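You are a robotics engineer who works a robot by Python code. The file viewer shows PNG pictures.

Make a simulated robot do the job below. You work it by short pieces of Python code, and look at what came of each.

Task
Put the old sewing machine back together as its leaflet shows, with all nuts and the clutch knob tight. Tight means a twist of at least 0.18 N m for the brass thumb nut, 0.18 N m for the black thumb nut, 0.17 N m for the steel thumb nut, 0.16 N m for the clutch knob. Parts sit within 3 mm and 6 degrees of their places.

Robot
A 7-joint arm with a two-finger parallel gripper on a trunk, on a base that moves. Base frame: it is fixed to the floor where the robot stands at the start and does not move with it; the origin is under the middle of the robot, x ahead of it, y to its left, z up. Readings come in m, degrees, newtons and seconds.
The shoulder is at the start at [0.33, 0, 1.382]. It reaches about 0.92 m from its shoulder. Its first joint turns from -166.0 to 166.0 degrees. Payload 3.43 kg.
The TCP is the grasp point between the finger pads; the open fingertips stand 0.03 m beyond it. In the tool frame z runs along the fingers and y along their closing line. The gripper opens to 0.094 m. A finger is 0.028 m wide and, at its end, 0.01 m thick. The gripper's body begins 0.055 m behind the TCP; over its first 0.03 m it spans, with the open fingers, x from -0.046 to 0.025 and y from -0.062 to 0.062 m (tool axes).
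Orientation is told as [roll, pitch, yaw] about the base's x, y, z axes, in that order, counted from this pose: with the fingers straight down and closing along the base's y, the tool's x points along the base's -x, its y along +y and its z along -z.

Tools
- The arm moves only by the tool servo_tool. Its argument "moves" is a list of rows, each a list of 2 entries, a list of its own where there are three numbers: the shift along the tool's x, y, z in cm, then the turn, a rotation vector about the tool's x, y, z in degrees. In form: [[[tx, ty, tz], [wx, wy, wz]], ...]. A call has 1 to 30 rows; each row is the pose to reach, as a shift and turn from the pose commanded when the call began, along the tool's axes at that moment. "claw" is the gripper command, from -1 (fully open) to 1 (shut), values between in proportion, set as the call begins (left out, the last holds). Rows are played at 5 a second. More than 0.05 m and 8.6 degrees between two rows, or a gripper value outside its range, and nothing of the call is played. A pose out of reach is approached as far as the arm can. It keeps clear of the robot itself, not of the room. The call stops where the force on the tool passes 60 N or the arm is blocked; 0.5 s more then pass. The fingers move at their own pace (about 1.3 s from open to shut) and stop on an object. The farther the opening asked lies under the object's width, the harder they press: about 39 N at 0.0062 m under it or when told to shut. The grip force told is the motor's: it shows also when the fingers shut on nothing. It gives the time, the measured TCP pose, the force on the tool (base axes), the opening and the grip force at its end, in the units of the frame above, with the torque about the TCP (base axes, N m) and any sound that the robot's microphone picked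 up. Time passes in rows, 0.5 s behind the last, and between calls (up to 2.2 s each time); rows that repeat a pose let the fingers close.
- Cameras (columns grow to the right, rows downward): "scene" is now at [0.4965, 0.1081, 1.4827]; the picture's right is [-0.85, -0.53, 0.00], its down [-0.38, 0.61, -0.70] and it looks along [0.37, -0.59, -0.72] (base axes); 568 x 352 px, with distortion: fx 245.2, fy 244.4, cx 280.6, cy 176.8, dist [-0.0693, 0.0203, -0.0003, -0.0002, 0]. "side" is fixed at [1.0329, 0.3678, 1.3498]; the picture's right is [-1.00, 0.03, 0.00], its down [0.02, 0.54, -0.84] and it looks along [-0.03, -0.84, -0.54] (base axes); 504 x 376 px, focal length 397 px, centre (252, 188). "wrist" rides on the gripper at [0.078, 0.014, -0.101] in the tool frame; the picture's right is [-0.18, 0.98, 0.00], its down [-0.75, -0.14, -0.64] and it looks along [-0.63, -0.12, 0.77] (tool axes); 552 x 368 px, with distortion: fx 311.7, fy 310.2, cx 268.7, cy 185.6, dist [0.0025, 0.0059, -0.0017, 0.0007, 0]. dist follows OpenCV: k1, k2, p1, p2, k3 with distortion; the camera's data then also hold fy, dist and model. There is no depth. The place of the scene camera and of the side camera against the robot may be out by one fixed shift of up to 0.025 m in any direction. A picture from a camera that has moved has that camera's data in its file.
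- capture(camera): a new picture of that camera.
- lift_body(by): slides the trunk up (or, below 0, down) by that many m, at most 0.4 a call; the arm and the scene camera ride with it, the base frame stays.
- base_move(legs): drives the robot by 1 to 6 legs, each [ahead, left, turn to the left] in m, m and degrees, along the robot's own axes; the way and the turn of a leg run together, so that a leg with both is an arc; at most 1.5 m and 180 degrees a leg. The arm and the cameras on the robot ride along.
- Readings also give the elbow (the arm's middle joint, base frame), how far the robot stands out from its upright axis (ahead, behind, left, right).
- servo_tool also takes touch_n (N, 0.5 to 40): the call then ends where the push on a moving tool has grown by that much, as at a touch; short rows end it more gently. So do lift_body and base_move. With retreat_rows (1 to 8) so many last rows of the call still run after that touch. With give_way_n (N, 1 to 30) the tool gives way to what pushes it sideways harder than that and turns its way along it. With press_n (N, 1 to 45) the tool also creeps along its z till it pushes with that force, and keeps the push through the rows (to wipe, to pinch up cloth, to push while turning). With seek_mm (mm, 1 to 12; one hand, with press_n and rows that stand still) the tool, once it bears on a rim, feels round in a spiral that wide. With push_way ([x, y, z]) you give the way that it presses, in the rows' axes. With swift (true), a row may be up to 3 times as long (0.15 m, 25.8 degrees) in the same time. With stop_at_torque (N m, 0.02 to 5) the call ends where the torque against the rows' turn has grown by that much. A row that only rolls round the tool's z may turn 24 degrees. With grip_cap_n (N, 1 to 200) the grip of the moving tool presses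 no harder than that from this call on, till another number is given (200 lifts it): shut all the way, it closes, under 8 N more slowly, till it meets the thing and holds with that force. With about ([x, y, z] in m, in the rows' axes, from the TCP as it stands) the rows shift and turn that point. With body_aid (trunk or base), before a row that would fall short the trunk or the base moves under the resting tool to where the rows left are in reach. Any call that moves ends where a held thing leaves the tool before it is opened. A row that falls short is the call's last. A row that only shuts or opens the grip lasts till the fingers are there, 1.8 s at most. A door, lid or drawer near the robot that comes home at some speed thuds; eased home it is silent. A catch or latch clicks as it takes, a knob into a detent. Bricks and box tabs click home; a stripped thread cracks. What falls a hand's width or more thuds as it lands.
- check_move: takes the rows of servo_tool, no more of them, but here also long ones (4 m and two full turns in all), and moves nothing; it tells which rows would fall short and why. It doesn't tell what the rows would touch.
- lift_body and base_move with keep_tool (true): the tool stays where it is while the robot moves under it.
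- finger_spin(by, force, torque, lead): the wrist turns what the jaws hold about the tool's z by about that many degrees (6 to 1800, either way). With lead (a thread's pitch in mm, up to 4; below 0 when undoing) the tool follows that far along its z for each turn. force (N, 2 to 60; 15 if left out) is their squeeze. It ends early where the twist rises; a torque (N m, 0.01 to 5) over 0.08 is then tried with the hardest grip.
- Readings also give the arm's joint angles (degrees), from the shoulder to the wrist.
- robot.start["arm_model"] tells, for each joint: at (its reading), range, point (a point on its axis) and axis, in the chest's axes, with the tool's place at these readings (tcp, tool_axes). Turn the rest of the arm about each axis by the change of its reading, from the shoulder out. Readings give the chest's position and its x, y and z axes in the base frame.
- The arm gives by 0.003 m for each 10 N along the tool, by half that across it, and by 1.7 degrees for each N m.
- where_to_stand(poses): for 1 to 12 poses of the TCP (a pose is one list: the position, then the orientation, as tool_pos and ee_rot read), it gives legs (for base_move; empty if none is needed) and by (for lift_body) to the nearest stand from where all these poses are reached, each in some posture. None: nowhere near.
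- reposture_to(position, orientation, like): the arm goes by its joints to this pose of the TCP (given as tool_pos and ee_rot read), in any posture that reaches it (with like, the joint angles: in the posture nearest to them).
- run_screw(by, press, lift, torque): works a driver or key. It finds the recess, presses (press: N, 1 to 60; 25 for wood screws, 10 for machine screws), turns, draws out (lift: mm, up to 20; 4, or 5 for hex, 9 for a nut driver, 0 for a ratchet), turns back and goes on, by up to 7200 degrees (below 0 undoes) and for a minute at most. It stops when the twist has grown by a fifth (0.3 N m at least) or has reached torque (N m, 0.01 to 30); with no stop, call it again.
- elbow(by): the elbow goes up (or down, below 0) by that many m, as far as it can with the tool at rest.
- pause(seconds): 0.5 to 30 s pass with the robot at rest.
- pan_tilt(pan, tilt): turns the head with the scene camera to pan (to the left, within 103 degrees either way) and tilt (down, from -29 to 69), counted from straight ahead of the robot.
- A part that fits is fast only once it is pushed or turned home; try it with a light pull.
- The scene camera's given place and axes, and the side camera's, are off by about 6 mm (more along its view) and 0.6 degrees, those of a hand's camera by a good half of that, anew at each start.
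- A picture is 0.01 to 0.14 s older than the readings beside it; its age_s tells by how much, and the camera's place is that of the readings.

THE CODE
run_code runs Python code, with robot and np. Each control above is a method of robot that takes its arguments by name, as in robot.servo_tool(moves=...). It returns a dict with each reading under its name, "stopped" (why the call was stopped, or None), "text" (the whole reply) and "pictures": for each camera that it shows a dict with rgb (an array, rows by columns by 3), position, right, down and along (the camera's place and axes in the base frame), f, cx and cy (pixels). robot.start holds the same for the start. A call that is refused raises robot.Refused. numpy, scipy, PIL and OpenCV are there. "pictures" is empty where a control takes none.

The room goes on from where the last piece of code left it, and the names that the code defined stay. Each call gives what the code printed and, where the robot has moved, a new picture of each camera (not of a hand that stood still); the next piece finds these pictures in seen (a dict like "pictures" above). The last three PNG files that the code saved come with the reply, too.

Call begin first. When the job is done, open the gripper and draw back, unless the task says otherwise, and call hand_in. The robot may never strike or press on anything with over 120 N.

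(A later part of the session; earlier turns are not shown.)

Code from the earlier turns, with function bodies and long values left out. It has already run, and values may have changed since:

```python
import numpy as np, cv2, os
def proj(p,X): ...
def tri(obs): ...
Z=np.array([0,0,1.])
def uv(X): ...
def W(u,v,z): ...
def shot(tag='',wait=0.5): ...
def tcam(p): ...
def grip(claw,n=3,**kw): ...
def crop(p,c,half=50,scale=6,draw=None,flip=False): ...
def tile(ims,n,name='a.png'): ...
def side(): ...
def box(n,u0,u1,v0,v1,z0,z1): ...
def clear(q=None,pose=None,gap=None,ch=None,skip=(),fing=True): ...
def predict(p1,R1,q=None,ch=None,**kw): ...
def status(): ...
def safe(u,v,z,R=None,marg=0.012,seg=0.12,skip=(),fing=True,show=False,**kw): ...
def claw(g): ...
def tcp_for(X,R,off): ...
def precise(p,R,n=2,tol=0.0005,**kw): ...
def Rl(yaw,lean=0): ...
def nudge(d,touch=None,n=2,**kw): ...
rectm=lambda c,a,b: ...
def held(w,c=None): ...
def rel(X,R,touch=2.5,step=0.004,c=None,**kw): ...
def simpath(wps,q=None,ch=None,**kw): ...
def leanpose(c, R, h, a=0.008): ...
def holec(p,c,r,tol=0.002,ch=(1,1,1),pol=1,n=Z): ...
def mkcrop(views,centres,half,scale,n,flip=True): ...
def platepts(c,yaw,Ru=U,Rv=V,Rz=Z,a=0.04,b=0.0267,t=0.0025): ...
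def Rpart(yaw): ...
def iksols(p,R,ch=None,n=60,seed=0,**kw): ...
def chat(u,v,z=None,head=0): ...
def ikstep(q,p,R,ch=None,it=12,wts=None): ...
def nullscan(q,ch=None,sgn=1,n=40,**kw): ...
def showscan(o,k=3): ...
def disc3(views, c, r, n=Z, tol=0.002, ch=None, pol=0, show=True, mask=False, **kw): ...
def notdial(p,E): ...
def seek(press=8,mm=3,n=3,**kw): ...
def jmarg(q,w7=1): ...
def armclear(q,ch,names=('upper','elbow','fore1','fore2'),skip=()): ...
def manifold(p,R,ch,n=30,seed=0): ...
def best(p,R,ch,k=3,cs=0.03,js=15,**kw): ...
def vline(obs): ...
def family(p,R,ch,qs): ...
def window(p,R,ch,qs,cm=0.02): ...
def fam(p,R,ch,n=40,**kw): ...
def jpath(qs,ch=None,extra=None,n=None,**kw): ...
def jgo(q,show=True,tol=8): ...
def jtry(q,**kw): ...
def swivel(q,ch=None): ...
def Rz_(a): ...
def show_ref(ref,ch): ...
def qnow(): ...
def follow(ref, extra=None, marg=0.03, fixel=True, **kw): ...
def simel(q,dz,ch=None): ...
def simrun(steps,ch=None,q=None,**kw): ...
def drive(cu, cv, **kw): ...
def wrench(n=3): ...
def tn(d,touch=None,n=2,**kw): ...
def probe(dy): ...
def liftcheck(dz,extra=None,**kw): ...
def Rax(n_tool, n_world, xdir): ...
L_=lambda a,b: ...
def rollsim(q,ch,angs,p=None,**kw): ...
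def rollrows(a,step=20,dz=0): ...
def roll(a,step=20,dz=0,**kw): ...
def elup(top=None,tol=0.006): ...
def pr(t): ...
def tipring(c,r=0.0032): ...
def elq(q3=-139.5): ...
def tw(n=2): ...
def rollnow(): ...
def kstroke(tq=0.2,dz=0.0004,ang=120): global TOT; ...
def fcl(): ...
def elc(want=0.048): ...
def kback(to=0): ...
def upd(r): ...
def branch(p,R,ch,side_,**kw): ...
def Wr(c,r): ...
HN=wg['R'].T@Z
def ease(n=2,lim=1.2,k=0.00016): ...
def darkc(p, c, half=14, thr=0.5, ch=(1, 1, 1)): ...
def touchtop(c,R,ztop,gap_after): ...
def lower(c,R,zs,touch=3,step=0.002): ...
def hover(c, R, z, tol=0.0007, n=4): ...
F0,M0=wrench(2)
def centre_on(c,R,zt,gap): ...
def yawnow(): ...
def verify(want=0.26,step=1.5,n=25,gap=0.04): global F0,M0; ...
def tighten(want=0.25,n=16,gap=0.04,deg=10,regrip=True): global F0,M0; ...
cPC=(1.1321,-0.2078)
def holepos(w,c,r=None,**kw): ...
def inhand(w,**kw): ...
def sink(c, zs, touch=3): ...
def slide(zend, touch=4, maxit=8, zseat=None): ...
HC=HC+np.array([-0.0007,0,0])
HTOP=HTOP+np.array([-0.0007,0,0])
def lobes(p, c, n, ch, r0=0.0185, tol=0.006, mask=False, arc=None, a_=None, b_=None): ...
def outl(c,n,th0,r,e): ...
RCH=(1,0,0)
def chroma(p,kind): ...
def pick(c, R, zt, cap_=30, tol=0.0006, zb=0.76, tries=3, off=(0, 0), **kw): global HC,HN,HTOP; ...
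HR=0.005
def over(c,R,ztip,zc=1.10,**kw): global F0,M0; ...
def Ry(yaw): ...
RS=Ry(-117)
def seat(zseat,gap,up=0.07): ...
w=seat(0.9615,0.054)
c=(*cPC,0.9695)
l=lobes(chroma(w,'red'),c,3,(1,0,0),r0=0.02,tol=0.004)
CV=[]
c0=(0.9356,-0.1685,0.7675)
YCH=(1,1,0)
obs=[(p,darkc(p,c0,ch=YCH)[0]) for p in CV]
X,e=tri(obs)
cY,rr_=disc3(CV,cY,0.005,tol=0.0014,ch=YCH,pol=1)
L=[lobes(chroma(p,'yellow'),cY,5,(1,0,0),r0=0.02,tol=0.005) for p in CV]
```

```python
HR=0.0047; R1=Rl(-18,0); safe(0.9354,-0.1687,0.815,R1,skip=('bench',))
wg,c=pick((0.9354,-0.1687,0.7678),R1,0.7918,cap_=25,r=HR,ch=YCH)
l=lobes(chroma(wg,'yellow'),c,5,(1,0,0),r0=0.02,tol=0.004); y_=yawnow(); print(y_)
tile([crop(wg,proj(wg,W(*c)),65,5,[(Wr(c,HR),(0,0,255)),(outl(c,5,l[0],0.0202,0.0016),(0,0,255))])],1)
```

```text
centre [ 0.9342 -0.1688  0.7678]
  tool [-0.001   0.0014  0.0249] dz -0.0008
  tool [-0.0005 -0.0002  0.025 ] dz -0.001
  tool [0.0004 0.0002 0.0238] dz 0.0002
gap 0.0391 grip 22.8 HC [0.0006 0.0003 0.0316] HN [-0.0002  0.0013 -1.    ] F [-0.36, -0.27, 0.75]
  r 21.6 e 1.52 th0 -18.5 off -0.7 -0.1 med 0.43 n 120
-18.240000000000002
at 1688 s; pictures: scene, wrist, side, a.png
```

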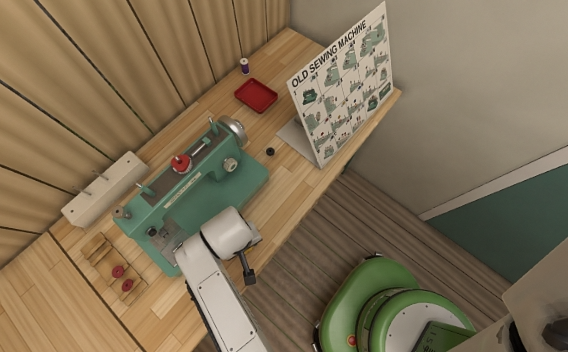

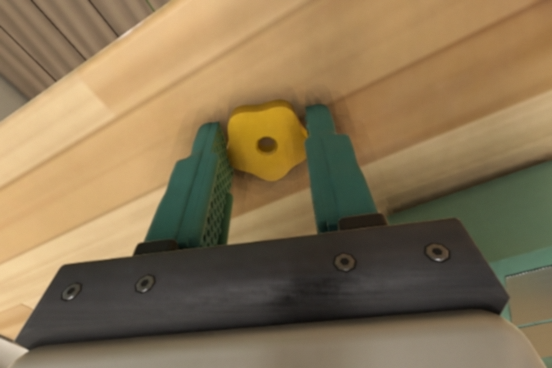

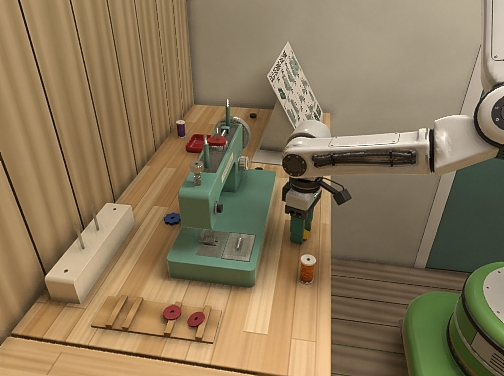

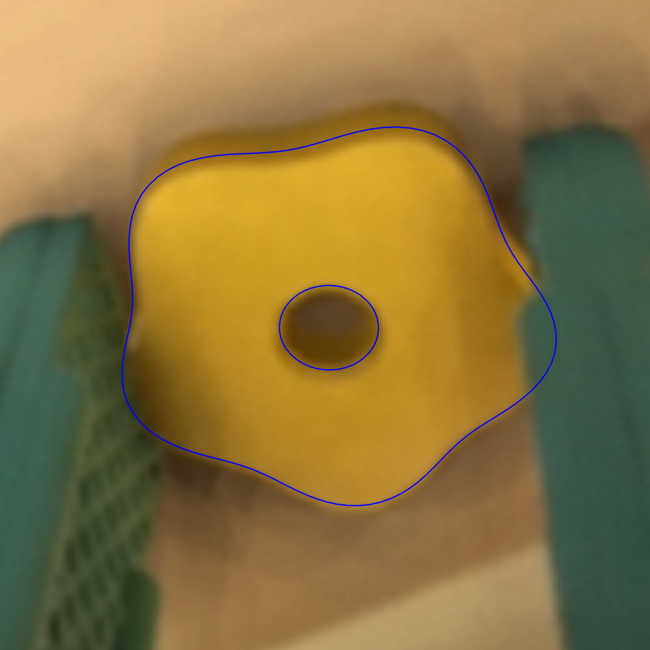

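```python
safe(0.9354,-0.1687,0.87,skip=('bench',)); safe(0.95,-0.18,1.08); 
def tipviews(c,yaws,z,r=0.0028,half=24,sc=10):
    vs=[]
    for yaw in yaws:
        safe(c[0],c[1],z,Ry(yaw)); vs.append(shot('tv'))
    cs=[proj(p,W(*c)) for p in vs]
    tile([crop(p,q,half,sc,[(Wr(c,r),(0,0,255)),(W(*c),(0,0,255))]) for p,q in zip(vs,cs)],len(vs))
    return vs,mkcrop(vs,cs,half,sc,len(vs),flip=False)
vs,f_=tipviews((*cPC,0.997),[0,-90],1.095)
```

```text
at 1698 s; pictures: scene, wrist, side, a.png
```

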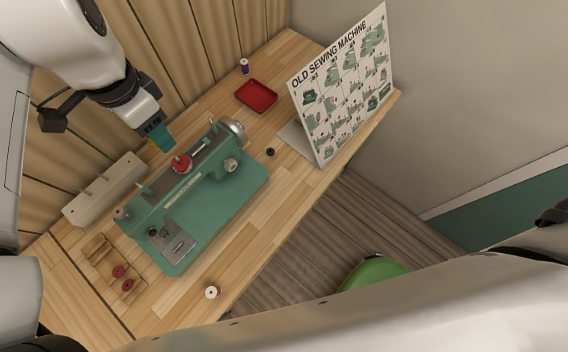

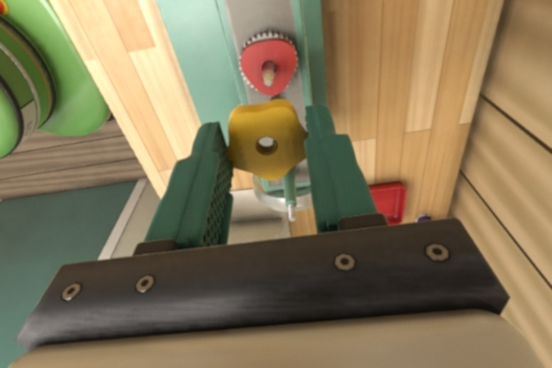

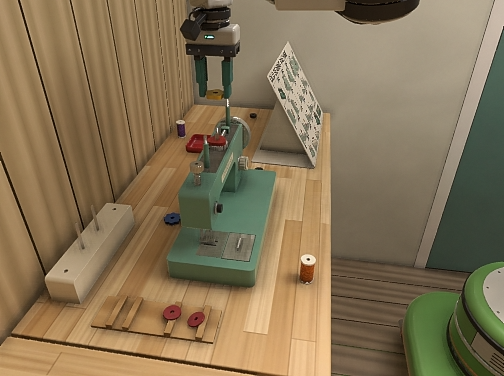

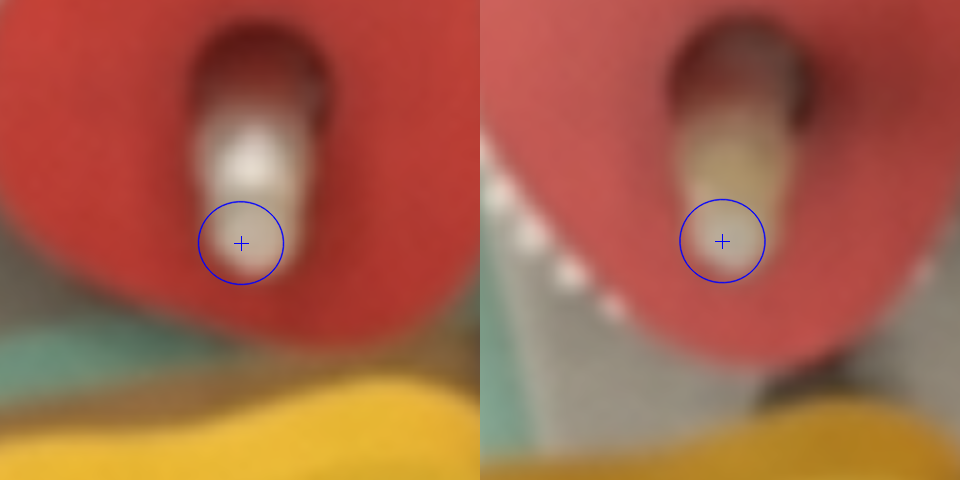

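```python
cP2=(1.1324,-0.2071); RS=Ry(-89.7); w=over(cP2,RS,0.997,zc=1.09,ch=YCH)
r,w=sink(cP2,[0.990,0.978])
if held(w)[2]<0.994:
    w=seat(0.9695,0.054); status()
    c=(*cP2,0.9775); l=lobes(chroma(w,'yellow'),c,5,(1,0,0),r0=0.02,tol=0.004)
    tile([crop(w,proj(w,W(*c)),55,6,[(outl(c,5,l[0],0.0202,0.0016),(0,0,255))])],1,'a.png')
```

```text
in hand [-0.5 -0.1  0. ] held [ 1.1316 -0.2053  1.0155]
held [ 1.1323 -0.2061  1.0017]
   [ 1.1329 -0.2073  0.9897] False (array([-0.1,  0.1, -0.1]), 0.015, array([-0.  ,  0.01, -0.02]))
   [ 1.1332 -0.207   0.9778] False (array([-0.5, -0.3, -0.2]), 0.025, array([-0.03,  0.03, -0.02]))
   [ 1.133  -0.2064  0.9685] True [-0.7  0.6  1.5]
seat [ 1.133  -0.2064  0.9685] [-1.5  0.1  3.1]
uv [ 1.1328 -0.2086  1.0692] rot [ -0.4   0.  -89.6] q [-61.1, 74.0, 91.0, 92.4, -74.1, -89.9, 58.0] elb [ 0.8715 -0.0116  1.2866] gap 0.0544 F [-0.9, 0.1, 0.4] clr [(0.0479, 'fing', 'postC'), (0.1239, 'body', 'postL'), (0.1411, 'cam', 'postL')]
  r 20.8 e 1.69 th0 -16.5 off 1.2 0.1 med 0.33 n 120
at 1719 s; pictures: scene, wrist, side, a.png
```

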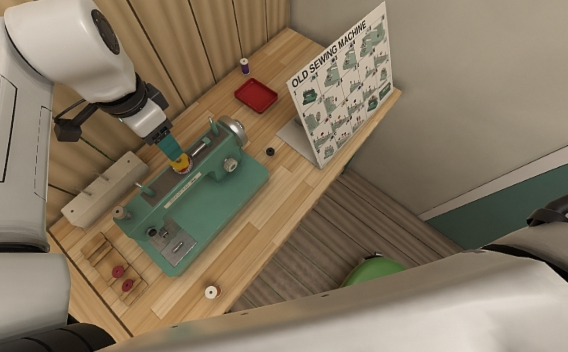

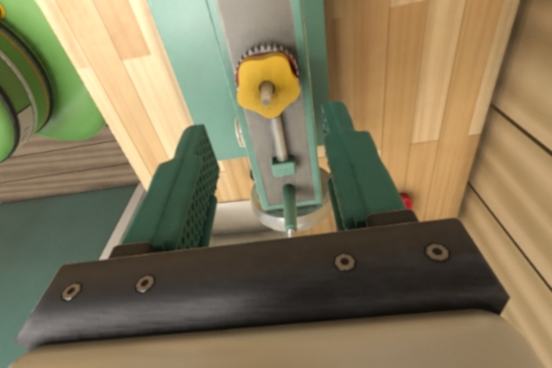

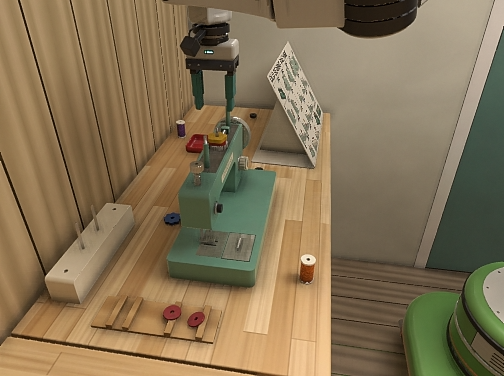

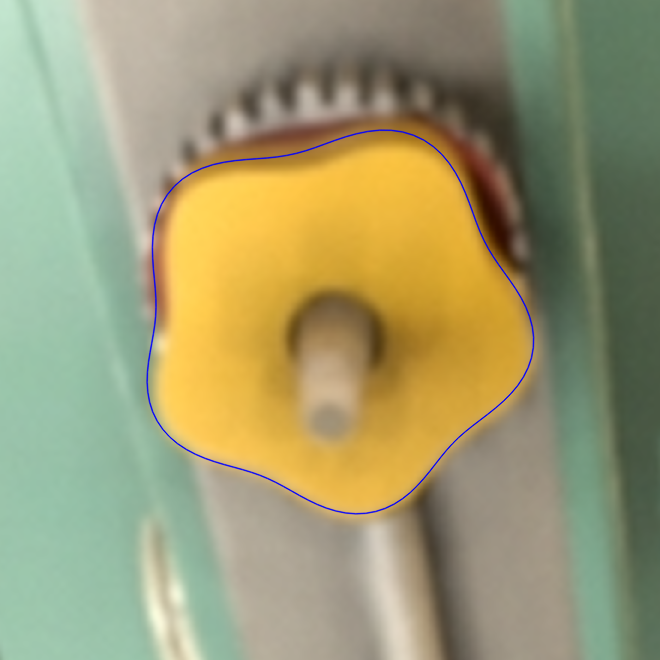

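```python
box('stack',1.110,1.154,-0.230,-0.186,0.95,0.9775)
safe(1.07,-0.22,1.11,Rl(-90,0)); drive(0.84,-0.24); status()
simrun([(1.244,-0.176,1.10,Rl(-90,0)),(1.244,-0.176,0.86,Rl(-90,0)),(1.244,-0.176,0.84,Rl(-165,0)),(1.244,-0.176,0.84,Rl(-75,0)),(1.244,-0.176,0.792,Rl(-100,0))],gap=0.056,skip=('bench',))
safe(1.244,-0.176,1.10,Rl(-90,0)); safe(1.244,-0.176,0.87,Rl(-90,0)); upd(robot.elbow(by=0.02))
CV=[]
for yaw,z in [(-165,0.84),(-120,0.83),(-75,0.83)]:
    safe(1.244,-0.176,z,Rl(yaw,0)); CV.append(shot('c')); print(qnow(),clear(qnow())[0])
c0=(1.244,-0.176,0.7678); BCH=(0,0,1)
obs=[(p,darkc(p,c0,ch=BCH)[0]) for p in CV]; X,e=tri(obs); cB=uv(X); print(cB,e)
cB,rr_=disc3(CV,cB,0.0048,tol=0.0014,ch=BCH,pol=1)
L=[lobes(chroma(p,'blue'),cB,8,(1,0,0),r0=0.02,tol=0.005) for p in CV]
tile([crop(p,proj(p,W(*c0)),60,4,[(Wr(cB,rr_),(255,255,0)),(outl(cB,8,*l),(255,255,0))]) for p,l in zip(CV,L)],3)
```

```text
drive None [0.456, -0.3343, -10.9] [ 0.8386 -0.2356  1.3891] (0.0758, 'fing', 'postL')
uv [ 1.2445 -0.147   1.1081] rot [  0.2   0.  -89.6] q [-67.7, 76.2, 90.6, 107.8, -76.5, -93.5, 50.1] elb [1.0104 0.0854 1.301 ] gap 0.0544 F [0.5, 0.4, -0.5] clr [(0.0876, 'fore2', 'wall'), (0.0876, 'wrist', 'wall'), (0.0953, 'fing', 'postL')]
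   (1.244, -0.176, 1.1) [-64.  75.  91. 109. -76. -94.  46.] 0.0 (0.0843, 'fore2', 'wall') [1.0262 0.0721 1.2938] (0.1022, 'fore2', 'wall')
   (1.244, -0.176, 0.86) [-64.  57. 108.  87. -57. -73.  56.] 0.0 (0.0276, 'fing', 'bed') [1.0055 0.0234 1.1794] (0.0643, 'fore2', 'postL')
   (1.244, -0.176, 0.84) [-57.  65. 119.  83. -66. -61. 126.] 0.0002 (0.0209, 'fing', 'bed') [1.0447 0.0235 1.218 ] (0.0734, 'fore2', 'postL')
   (1.244, -0.176, 0.84) [-64.  54. 107.  84. -54. -73.  44.] 0.0001 (0.0165, 'fing', 'bed') [0.9973 0.0127 1.1609] (0.0471, 'fore2', 'postL')
   (1.244, -0.176, 0.792) [-60.  53. 111.  76. -56. -65.  70.] 0.0 (0.0122, 'fing', 'bed') [ 1.0125 -0.0014  1.1572] (0.0236, 'fore2', 'postS')
[-54.7  68.7 122.6  82.9 -69.3 -57.2 124.4] (0.0315, 'fing', 'bed')
[-57.3  63.  117.4  81.5 -63.6 -61.9  82.5] (0.0188, 'fing', 'bed')
[-61.1  57.2 111.5  81.6 -58.1 -67.6  41.9] (0.0169, 'fing', 'bed')
[ 1.2443 -0.1751  0.7681] [0.6256 0.1399 0.5947]
disc [ 1.2444 -0.1753  0.7682] 0.0051 med 0.13
  r 20.0 e 1.44 th0 12.1 off 0.0 -0.1 med 0.17 n 120
  r 20.0 e 1.46 th0 12.0 off 0.1 0.2 med 0.19 n 120
  r 20.1 e 1.43 th0 12.0 off -0.0 0.5 med 0.13 n 120
at 1734 s; pictures: scene, wrist, side, a.png
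```

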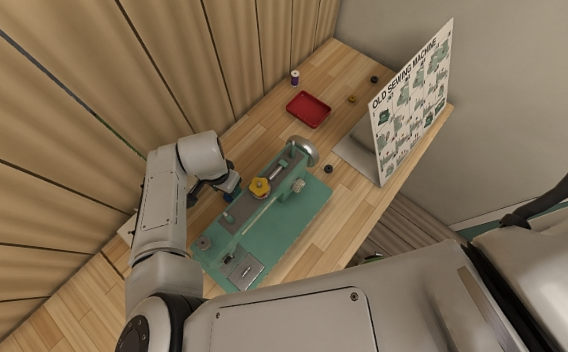

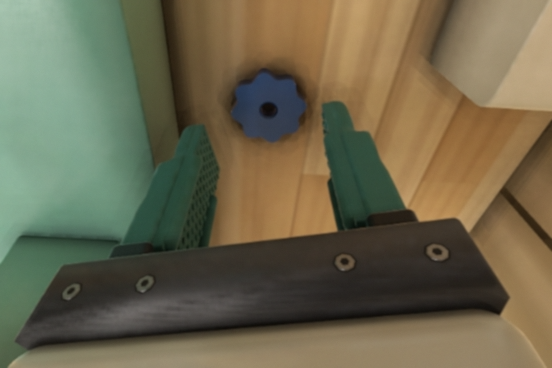

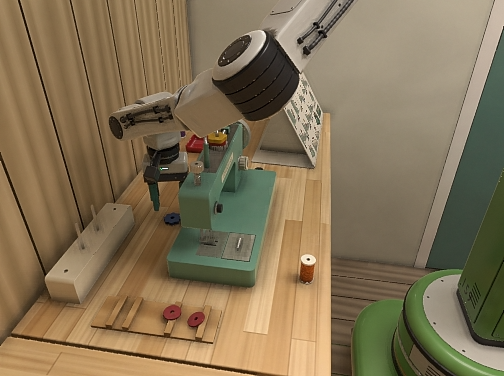

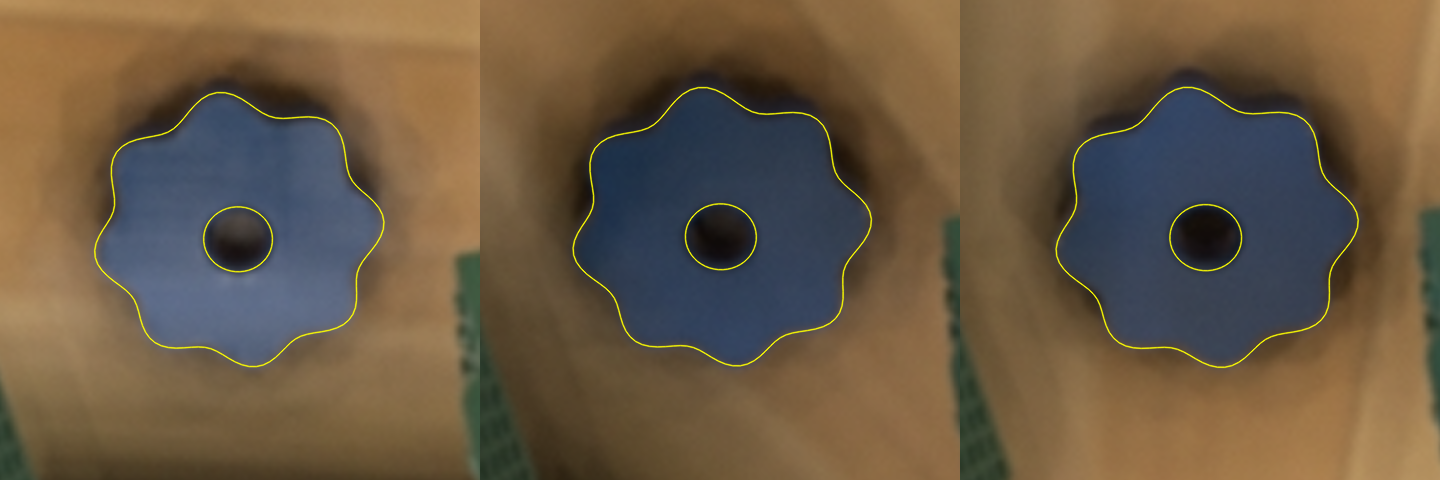

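```python
HR=0.005; R1=Rl(-145.5,0); safe(1.2444,-0.1753,0.815,R1,skip=('bench',),show=True)
print(predict(W(1.2444,-0.1753,0.7918),R1,skip=('bench',)))
wg,c=pick((1.2444,-0.1753,0.768),R1,0.7918,cap_=25,r=HR,ch=BCH); status()
l=lobes(chroma(wg,'blue'),c,8,(1,0,0),r0=0.02,tol=0.004); y_=yawnow(); print(y_)
safe(1.2444,-0.1753,0.87,skip=('bench',)); safe(1.24,-0.18,1.095)
yb=y_-l[0]+45; print(yb)
vs,f_=tipviews((*cPC,0.997),[yb+90,yb],1.095)
```

```text
uv [ 1.2435 -0.175   0.8128] rot [  -0.2    0.5 -145.3] q [-55.1, 63.9, 120.9, 78.8, -65.6, -57.6, 107.2] elb [1.0456 0.0108 1.2153] gap 0.0544 F [0.4, -0.1, 0.1] clr [(0.0211, 'fing', 'bed'), (0.0317, 'body', 'arm'), (0.0439, 'neck', 'arm')]
(array([-54.1173,  61.517 , 121.0286,  74.4497, -65.8171, -55.6425, 109.7203]), np.float64(5.98010471248532e-06), (0.022, 'fing', 'bed'))
centre [ 1.245  -0.1756  0.768 ]
  tool [-0.0008 -0.001   0.0246] dz -0.0008
  tool [ 0.0004 -0.0011  0.0239] dz -0.0001
gap 0.0395 grip 23.3 HC [ 0.0007 -0.0004  0.0317] HN [-0.0034  0.0012 -1.    ] F [-0.31, 0.09, 1.23]
uv [ 1.2438 -0.1753  0.7916] rot [   0.1   -0.2 -145.7] q [-54.2, 61.3, 120.8, 74.3, -65.9, -55.8, 110.3] elb [1.0469 0.0004 1.193 ] gap 0.0395 F [-0.1, -0.3, 2.0] clr [(0.0015, 'fing', 'bench'), (0.033, 'body', 'arm'), (0.0455, 'neck', 'arm')]
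  r 19.5 e 1.51 th0 13.1 off -0.0 -0.6 med 0.21 n 120
-145.74
-113.85839961392819
at 1756 s; pictures: scene, wrist, side, a.png
```

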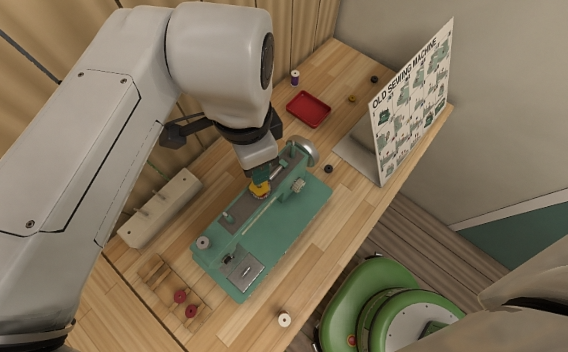

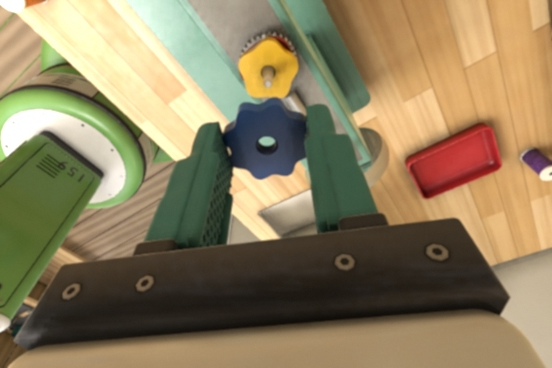

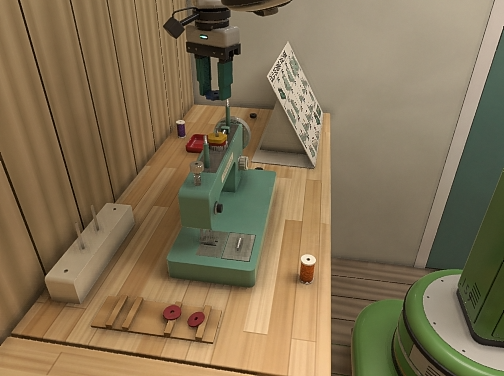

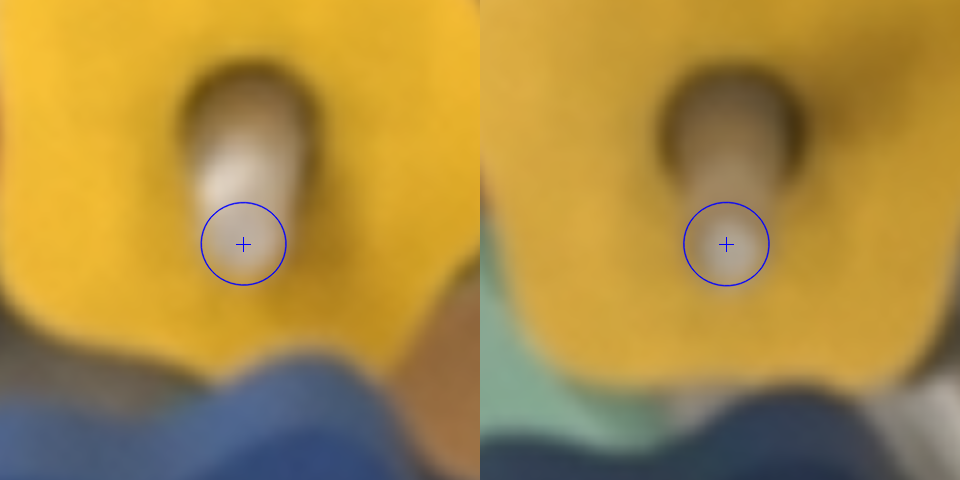

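```python
cP2=(1.1321,-0.2078); RS=Ry(yb); w=over(cP2,RS,0.997,zc=1.09,ch=BCH)
r,w=sink(cP2,[0.990,0.982])
if held(w)[2]<0.994:
    w=seat(0.977,0.054); status()
    c=(*cP2,0.985); l=lobes(chroma(w,'blue'),c,8,(1,0,0),r0=0.02,tol=0.004)
    s=side()
    tile([crop(w,proj(w,W(*c)),55,6,[(outl(c,8,l[0],0.0202,0.0016),(255,255,0))]),crop(s,proj(s,W(*cP2,0.975)),22,15)],2,'a.png')
```

```text
in hand [-1.4  0.4 -0. ] held [ 1.1332 -0.2072  1.0173]
held [ 1.1327 -0.2086  1.0012]
   [ 1.1327 -0.2078  0.9888] False (array([-0.2,  0. ,  0. ]), -0.03, array([-0.01,  0.01,  0.03]))
   [ 1.1325 -0.2083  0.9827] True (array([-0.1,  1.1,  0.1]), 0.0, array([-0.01, -0.02,  0.  ]))
   [ 1.1325 -0.2065  0.979 ] True [-0.   3.1  1.2]
   [ 1.1325 -0.2071  0.9772] True [1.8 1.7 1.3]
seat [ 1.1325 -0.207   0.9772] [0.5 0.9 4.3]
uv [ 1.1326 -0.2091  1.0785] rot [   0.2   -0.2 -113.6] q [-69.4, 80.1, 103.8, 128.8, -73.7, -85.5, 52.7] elb [0.9952 0.097  1.3208] gap 0.0543 F [-1.0, -0.2, -0.1] clr [(0.0556, 'fing', 'postC'), (0.1284, 'body', 'postL'), (0.1572, 'cam', 'postL')]
  r 19.9 e 1.50 th0 -1.6 off 1.1 0.6 med 0.25 n 120
at 1779 s; pictures: scene, wrist, side, a.png
```

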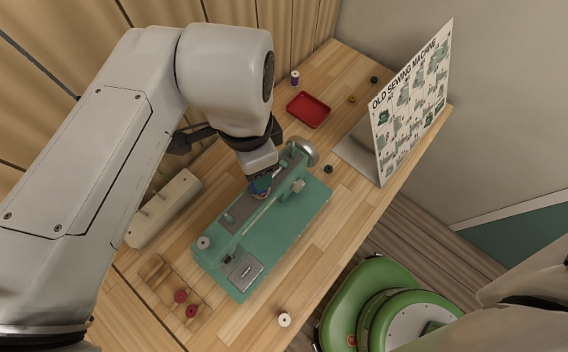

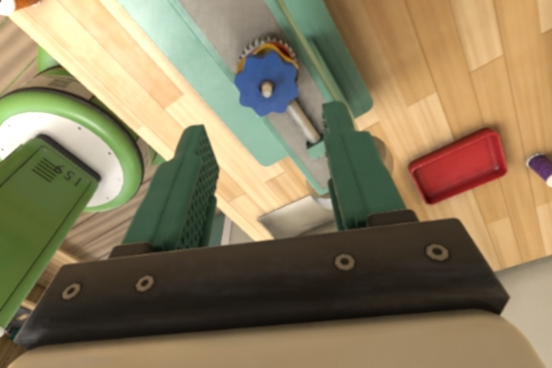

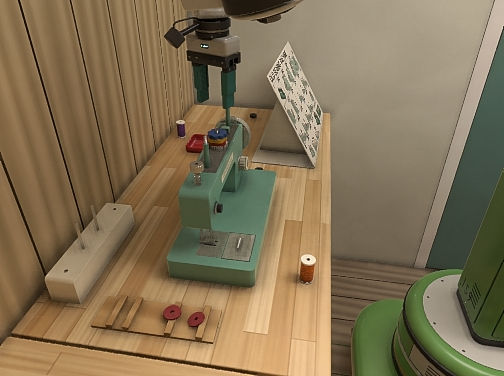

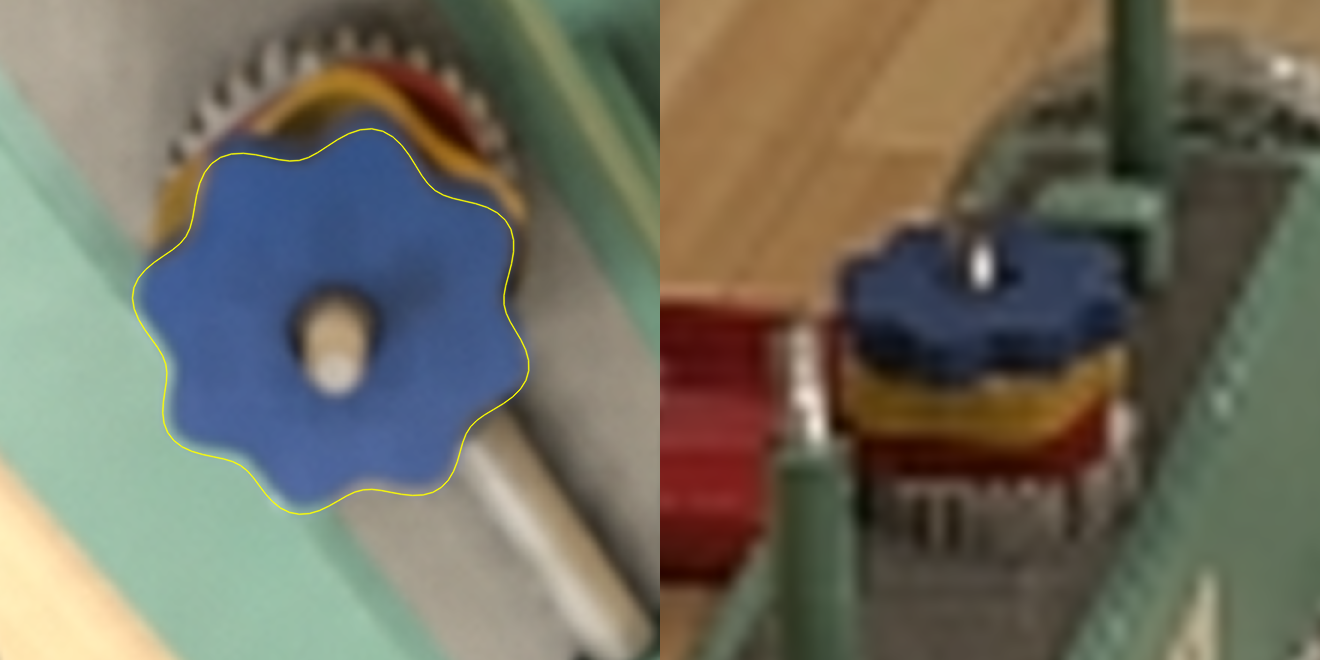

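```python
box('stack',1.110,1.154,-0.230,-0.186,0.95,0.9855)
safe(1.18,-0.25,1.13,Rl(-120,0)); drive(0.85,-0.52); status()
for yaw in (-180,-140,-90):
    print(yaw); simrun([(1.19,-0.707,1.13,Rl(yaw,0)),(1.17,-0.707,0.95,Rl(yaw,0)),(1.17,-0.707,0.83,Rl(yaw,0)),(1.17,-0.707,0.793,Rl(yaw,0))],gap=0.045,skip=('bench',))
```

```text
drive None [0.4065, -0.6071, -11.2] [ 0.8468 -0.5206  1.3915] (0.0835, 'fing', 'postR')
uv [ 1.1907 -0.5358  1.1301] rot [  -0.1   -0.1 -120.6] q [-58.2, 83.3, 95.2, 122.2, -81.6, -89.2, 56.0] elb [ 1.0711 -0.2271  1.3458] gap 0.0543 F [0.1, -0.1, -0.3] clr [(0.1128, 'fing', 'leaflet'), (0.125, 'fore2', 'wall'), (0.125, 'wrist', 'wall')]
-180
   (1.19, -0.707, 1.13) [-29.  84.  95. 113. -83. -88.  95.] 0.0 (0.1155, 'fing', 'leaflet') [ 1.1885 -0.3773  1.3518] (0.1209, 'fore2', 'wall')
   (1.17, -0.707, 0.95) [-28.  70. 111. 105. -64. -76.  96.] 0.0 (0.0554, 'body', 'leaflet') [ 1.1666 -0.3906  1.2514] (0.1414, 'fore2', 'wall')
   (1.17, -0.707, 0.83) [-26.  60. 118.  89. -57. -65. 102.] 0.0 (0.046, 'fing', 'leafbase') [ 1.1423 -0.4157  1.1903] (0.1004, 'fore1', 'leaflet')
   (1.17, -0.707, 0.793) [-24.  56. 119.  82. -56. -62. 104.] 0.0 (0.031, 'fing', 'leafbase') [ 1.1329 -0.4273  1.1718] (0.079, 'fore1', 'leaflet')
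-140
   (1.19, -0.707, 1.13) [-29.  82.  93. 113. -82. -90.  55.] 0.0 (0.1152, 'fing', 'leaflet') [ 1.1867 -0.3769  1.3395] (0.121, 'fore2', 'wall')
   (1.17, -0.707, 0.95) [-29.  68. 110. 105. -63. -78.  57.] 0.0 (0.0487, 'body', 'leaflet') [ 1.1609 -0.3877  1.2414] (0.142, 'fore2', 'wall')
   (1.17, -0.707, 0.83) [-27.  58. 117.  89. -56. -67.  63.] 0.0 (0.0365, 'fing', 'leafbase') [ 1.1359 -0.4124  1.1829] (0.093, 'fore1', 'leaflet')
   (1.17, -0.707, 0.793) [-26.  55. 117.  82. -55. -63.  66.] 0.0 (0.0134, 'fing', 'leafbase') [ 1.1267 -0.4241  1.1653] (0.072, 'fore1', 'leaflet')
-90
   (1.19, -0.707, 1.13) [-29.  79.  91. 113. -80. -93.   6.] 0.0 (0.1148, 'fing', 'leaflet') [ 1.1836 -0.3771  1.322 ] (0.1213, 'fore2', 'wall')
   (1.17, -0.707, 0.95) [-30.  65. 108. 105. -61. -80.   9.] 0.0 (0.0492, 'body', 'leaflet') [ 1.1522 -0.3845  1.2271] (0.1404, 'elbow', 'postR')
   (1.17, -0.707, 0.83) [-29.  56. 115.  89. -54. -69.  15.] 0.0 (0.0362, 'fing', 'leafbase') [ 1.1264 -0.4084  1.1723] (0.0821, 'fore1', 'leaflet')
   (1.17, -0.707, 0.793) [-27.  53. 115.  83. -53. -65.  17.] 0.0 (0.0125, 'fing', 'leafbase') [ 1.1174 -0.4202  1.1559] (0.0618, 'fore1', 'leaflet')
at 1783 s; pictures: scene, wrist, side
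```

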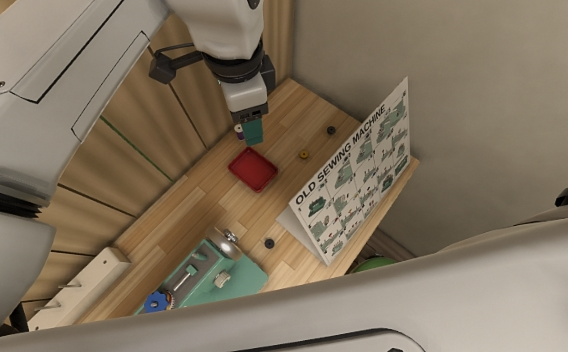

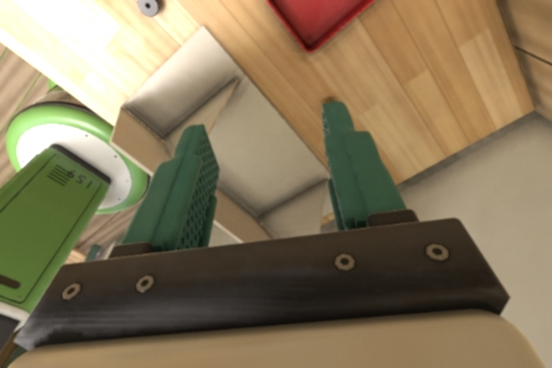

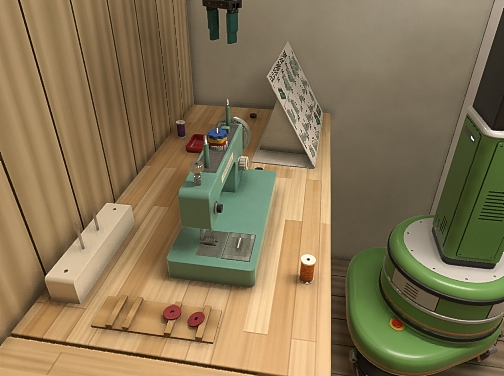

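```python
safe(1.19,-0.707,1.13,Rl(-120,0),claw=claw(0.045)); safe(1.172,-0.707,0.87,Rl(-120,0))
NV=[]
for yaw,z in [(-100,0.84),(-215,0.84),(-170,0.83)]:
    safe(1.17,-0.707,z,Rl(yaw,0)) if abs(yaw-yawnow())%360<170 else None; NV.append(shot('bn')); print(qnow(),clear(qnow())[0])
c0=(1.17,-0.707,0.772)
obs=[(p,darkc(p,c0)[0]) for p in NV]; X,e=tri(obs); cN=uv(X); print(cN,e)
tile([crop(p,proj(p,W(*c0)),45,6,[(Wr(cN,0.003),(255,0,0)),(Wr(cN,0.012),(255,0,0)),(Wr((cN[0],cN[1],0.76),0.012),(0,0,255))]) for p in NV],3)
```

```text
[-29.5  54.9 112.1  90.6 -52.7 -72.9  25.4] (0.0465, 'fing', 'leafbase')
[-17.7  71.2 128.2  89.7 -67.3 -54.  128.7] (0.046, 'fing', 'leafbase')
[-17.7  71.2 128.2  89.7 -67.3 -54.  128.7] (0.046, 'fing', 'leafbase')
[ 1.1697 -0.7078  0.7722] [0.7309 0.3706 0.3781]
at 1795 s; pictures: scene, wrist, side, a.png
```

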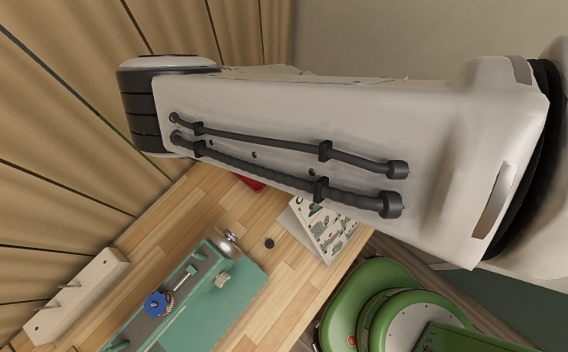

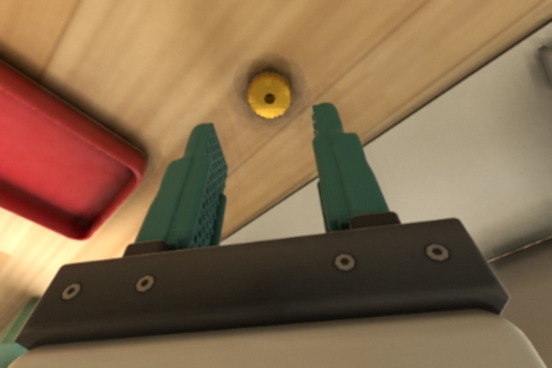

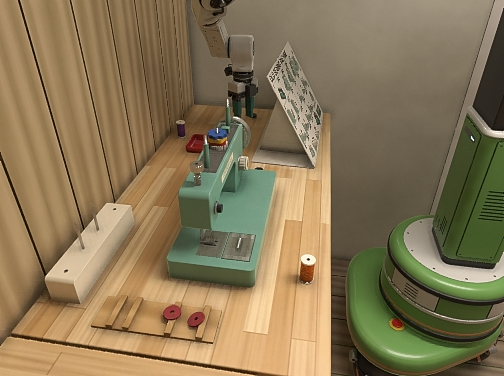

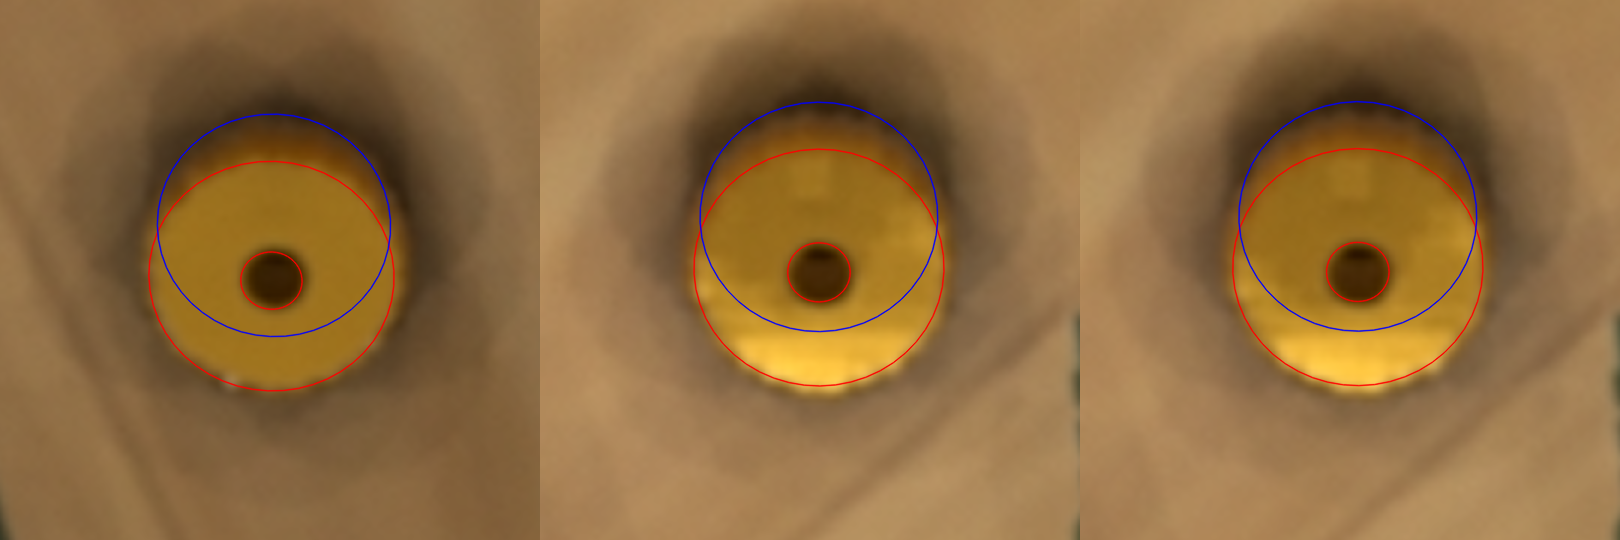

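```python
R1=Rl(-175,0); safe(1.1697,-0.7078,0.83,R1)
hN=touchtop(cN,R1,0.772,0.042)
hN=min(max(hN-0.0003,0.771),0.7735)
wg,c=pick((cN[0],cN[1],hN),R1,0.7928,cap_=30); status()
tile([crop(wg,proj(wg,W(*c)),45,7,[(Wr(c,0.003),(255,0,0)),(Wr(c,0.0128),(255,0,0))])],1)
```

```text
touch True top 0.7724 F 1.31
centre [ 1.1694 -0.7081  0.7721]
  tool [-0.0014  0.0001  0.0205] dz 0.0002
  tool [-0.0004 -0.0004  0.0196] dz 0.0011
  tool [-0.      0.0005  0.0203] dz 0.0004
gap 0.0248 grip 27.0 HC [-0.0005  0.0003  0.0327] HN [ 0.0006 -0.0014 -1.    ] F [-0.34, 0.49, 1.21]
uv [ 1.1692 -0.7076  0.7931] rot [  0.    0.2 184.9] q [-19.9, 61.3, 123.8, 81.9, -60.7, -56.7, 95.0] elb [ 1.1573 -0.4434  1.192 ] gap 0.0248 F [-0.2, -0.1, 1.9] clr [(0.0031, 'fing', 'bench'), (0.0565, 'wrist', 'leaflet'), (0.0655, 'neck', 'leaflet')]
at 1813 s; pictures: scene, wrist, side, a.png
```

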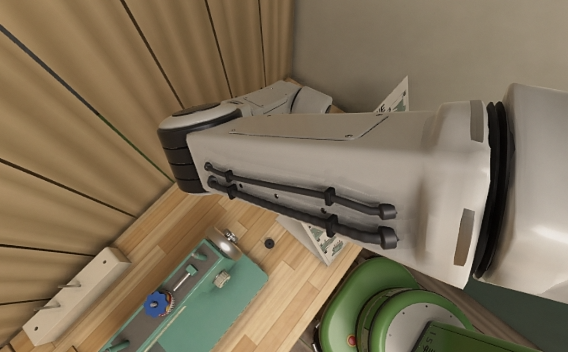

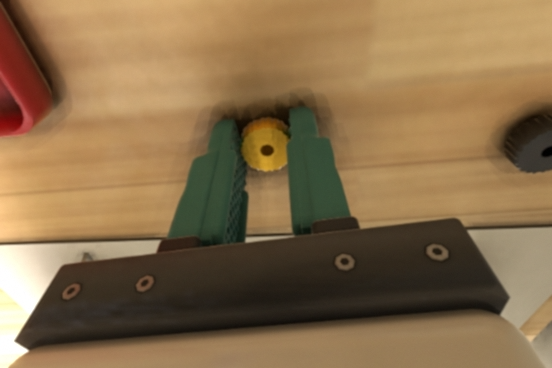

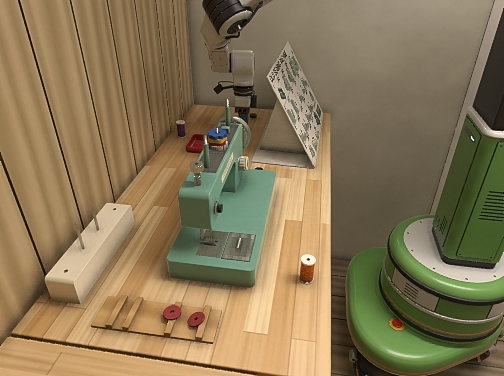

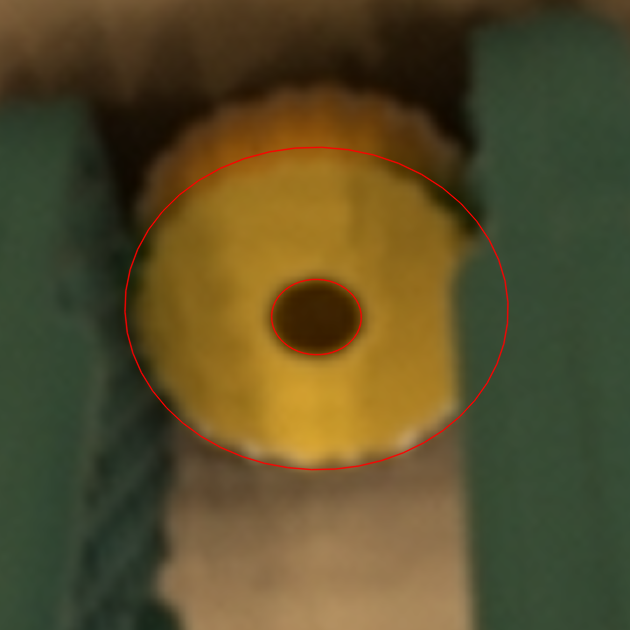

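```python
safe(1.172,-0.7076,0.87,skip=('bench',)); safe(1.19,-0.70,1.12,Rl(-150,0)); safe(1.15,-0.40,1.12,Rl(-90,0)); status()
vs,f_=tipviews((*cPC,0.997),[-90,0,80],1.08); status()
```

```text
uv [ 1.1491 -0.4008  1.1185] rot [ -0.1   0.1 -89.6] q [-83.8, 81.8, 94.8, 125.6, -80.6, -91.1, 47.4] elb [ 0.9224 -0.1589  1.3261] gap 0.0248 F [-0.5, 0.1, -0.6] clr [(0.0976, 'fing', 'postR'), (0.1627, 'body', 'leaflet'), (0.1796, 'fore2', 'wall')]
uv [ 1.1327 -0.2078  1.0802] rot [-0.1 -0.2 79.7] q [-103.2, 68.8, 86.7, 106.2, -70.2, -98.7, -80.7] elb [ 0.8059 -0.172   1.2471] gap 0.0248 F [-0.3, 0.9, -1.0] clr [(0.0526, 'fing', 'postC'), (0.1292, 'body', 'postL'), (0.1557, 'cam', 'postR')]
at 1831 s; pictures: scene, wrist, side, a.png
```

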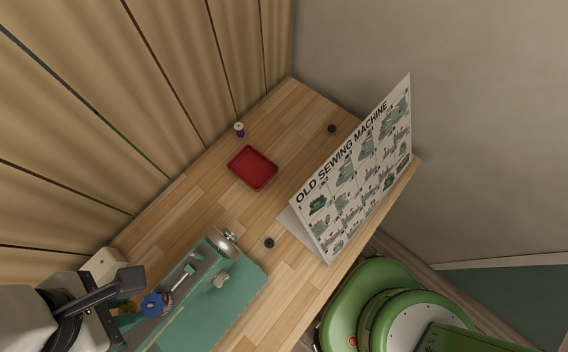

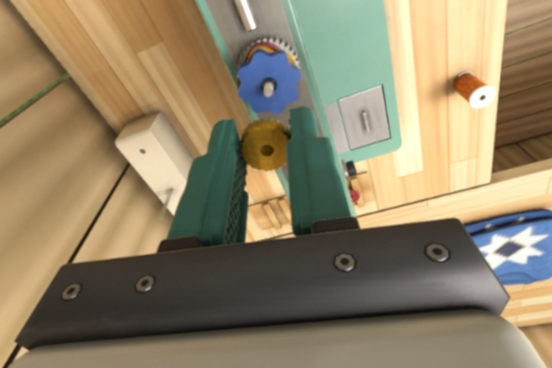

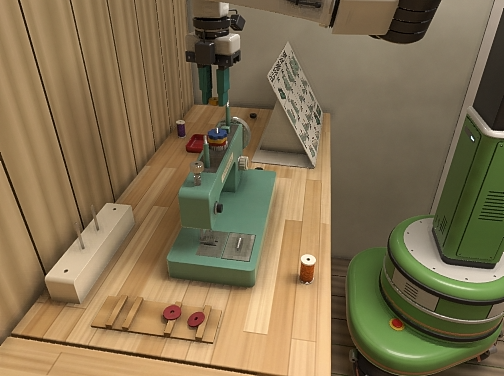

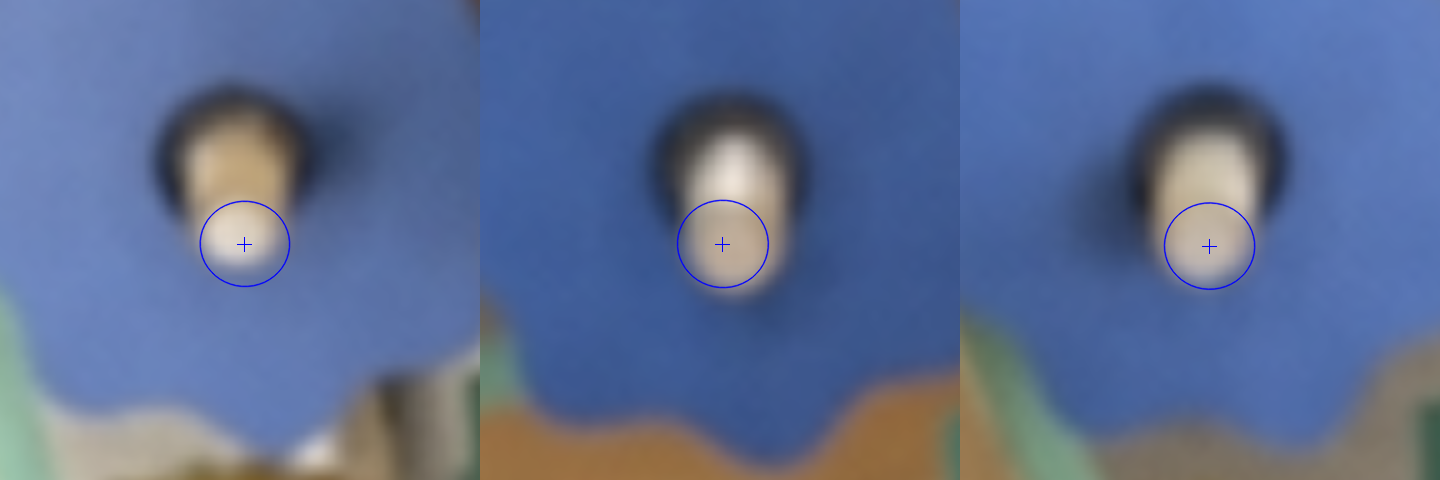

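```python
X,e=tri([f_(0,238,234),f_(1,736,256),f_(2,1205,248)]); print(uv(X),e); cP2=tuple(uv(X)[:2])
def over(c,R,ztip,zc=1.10,r=None,**kw):
    global F0,M0
    P=uv(tcp_for(W(c[0],c[1],ztip+0.02),R,HC)); safe(P[0],P[1],max(zc,P[2]),R); safe(*P,R,fing=False); w=shot('a'); e1=held(w)[:2]-np.array(c[:2])
    ih=holepos(tcam(w),uv(HTOP),r=r,**kw); print('in hand',np.round((W(*ih)-HTOP)*1000,1),'held',held(w)); F0,M0=wrench(2)
    nudge((-e1[0]*0.5,-e1[1]*0.5,ztip+0.004-held(w)[2]),touch=3,n=5); w=shot('a'); print('held',held(w)); return w
def startnut(c,ztip,tries=4):
    for i in range(tries):
        r,w=sink(c,[ztip-0.009],touch=3); h=held(w)
        if h[2]<ztip-0.0028: return True
        F=tw(1)[0]; e=h[:2]-np.array(c[:2]); d=-e*0.8+np.clip(F[:2]*0.0003,-0.0006,0.0006)
        nudge((d[0],d[1],0.0015)); w=shot('a'); print('  retry',held(w))
    return False
RS=Ry(80); grip(1,n=2,grip_cap_n=39); w=over(cP2,RS,0.997,zc=1.08)
print(startnut(cP2,0.997))
```

```text
[ 1.1324 -0.2073  0.9971] [0.9478 1.0112 0.752 ]
in hand [-0.   0.1  0. ] held [ 1.1336 -0.2059  1.0173]
held [ 1.1325 -0.2077  1.0008]
   [ 1.1319 -0.2076  0.9886] False (array([-1.5, -1.5,  0.7]), -0.015, array([-0.03,  0.11,  0.02]))
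True
at 1839 s; pictures: scene, wrist, side
```

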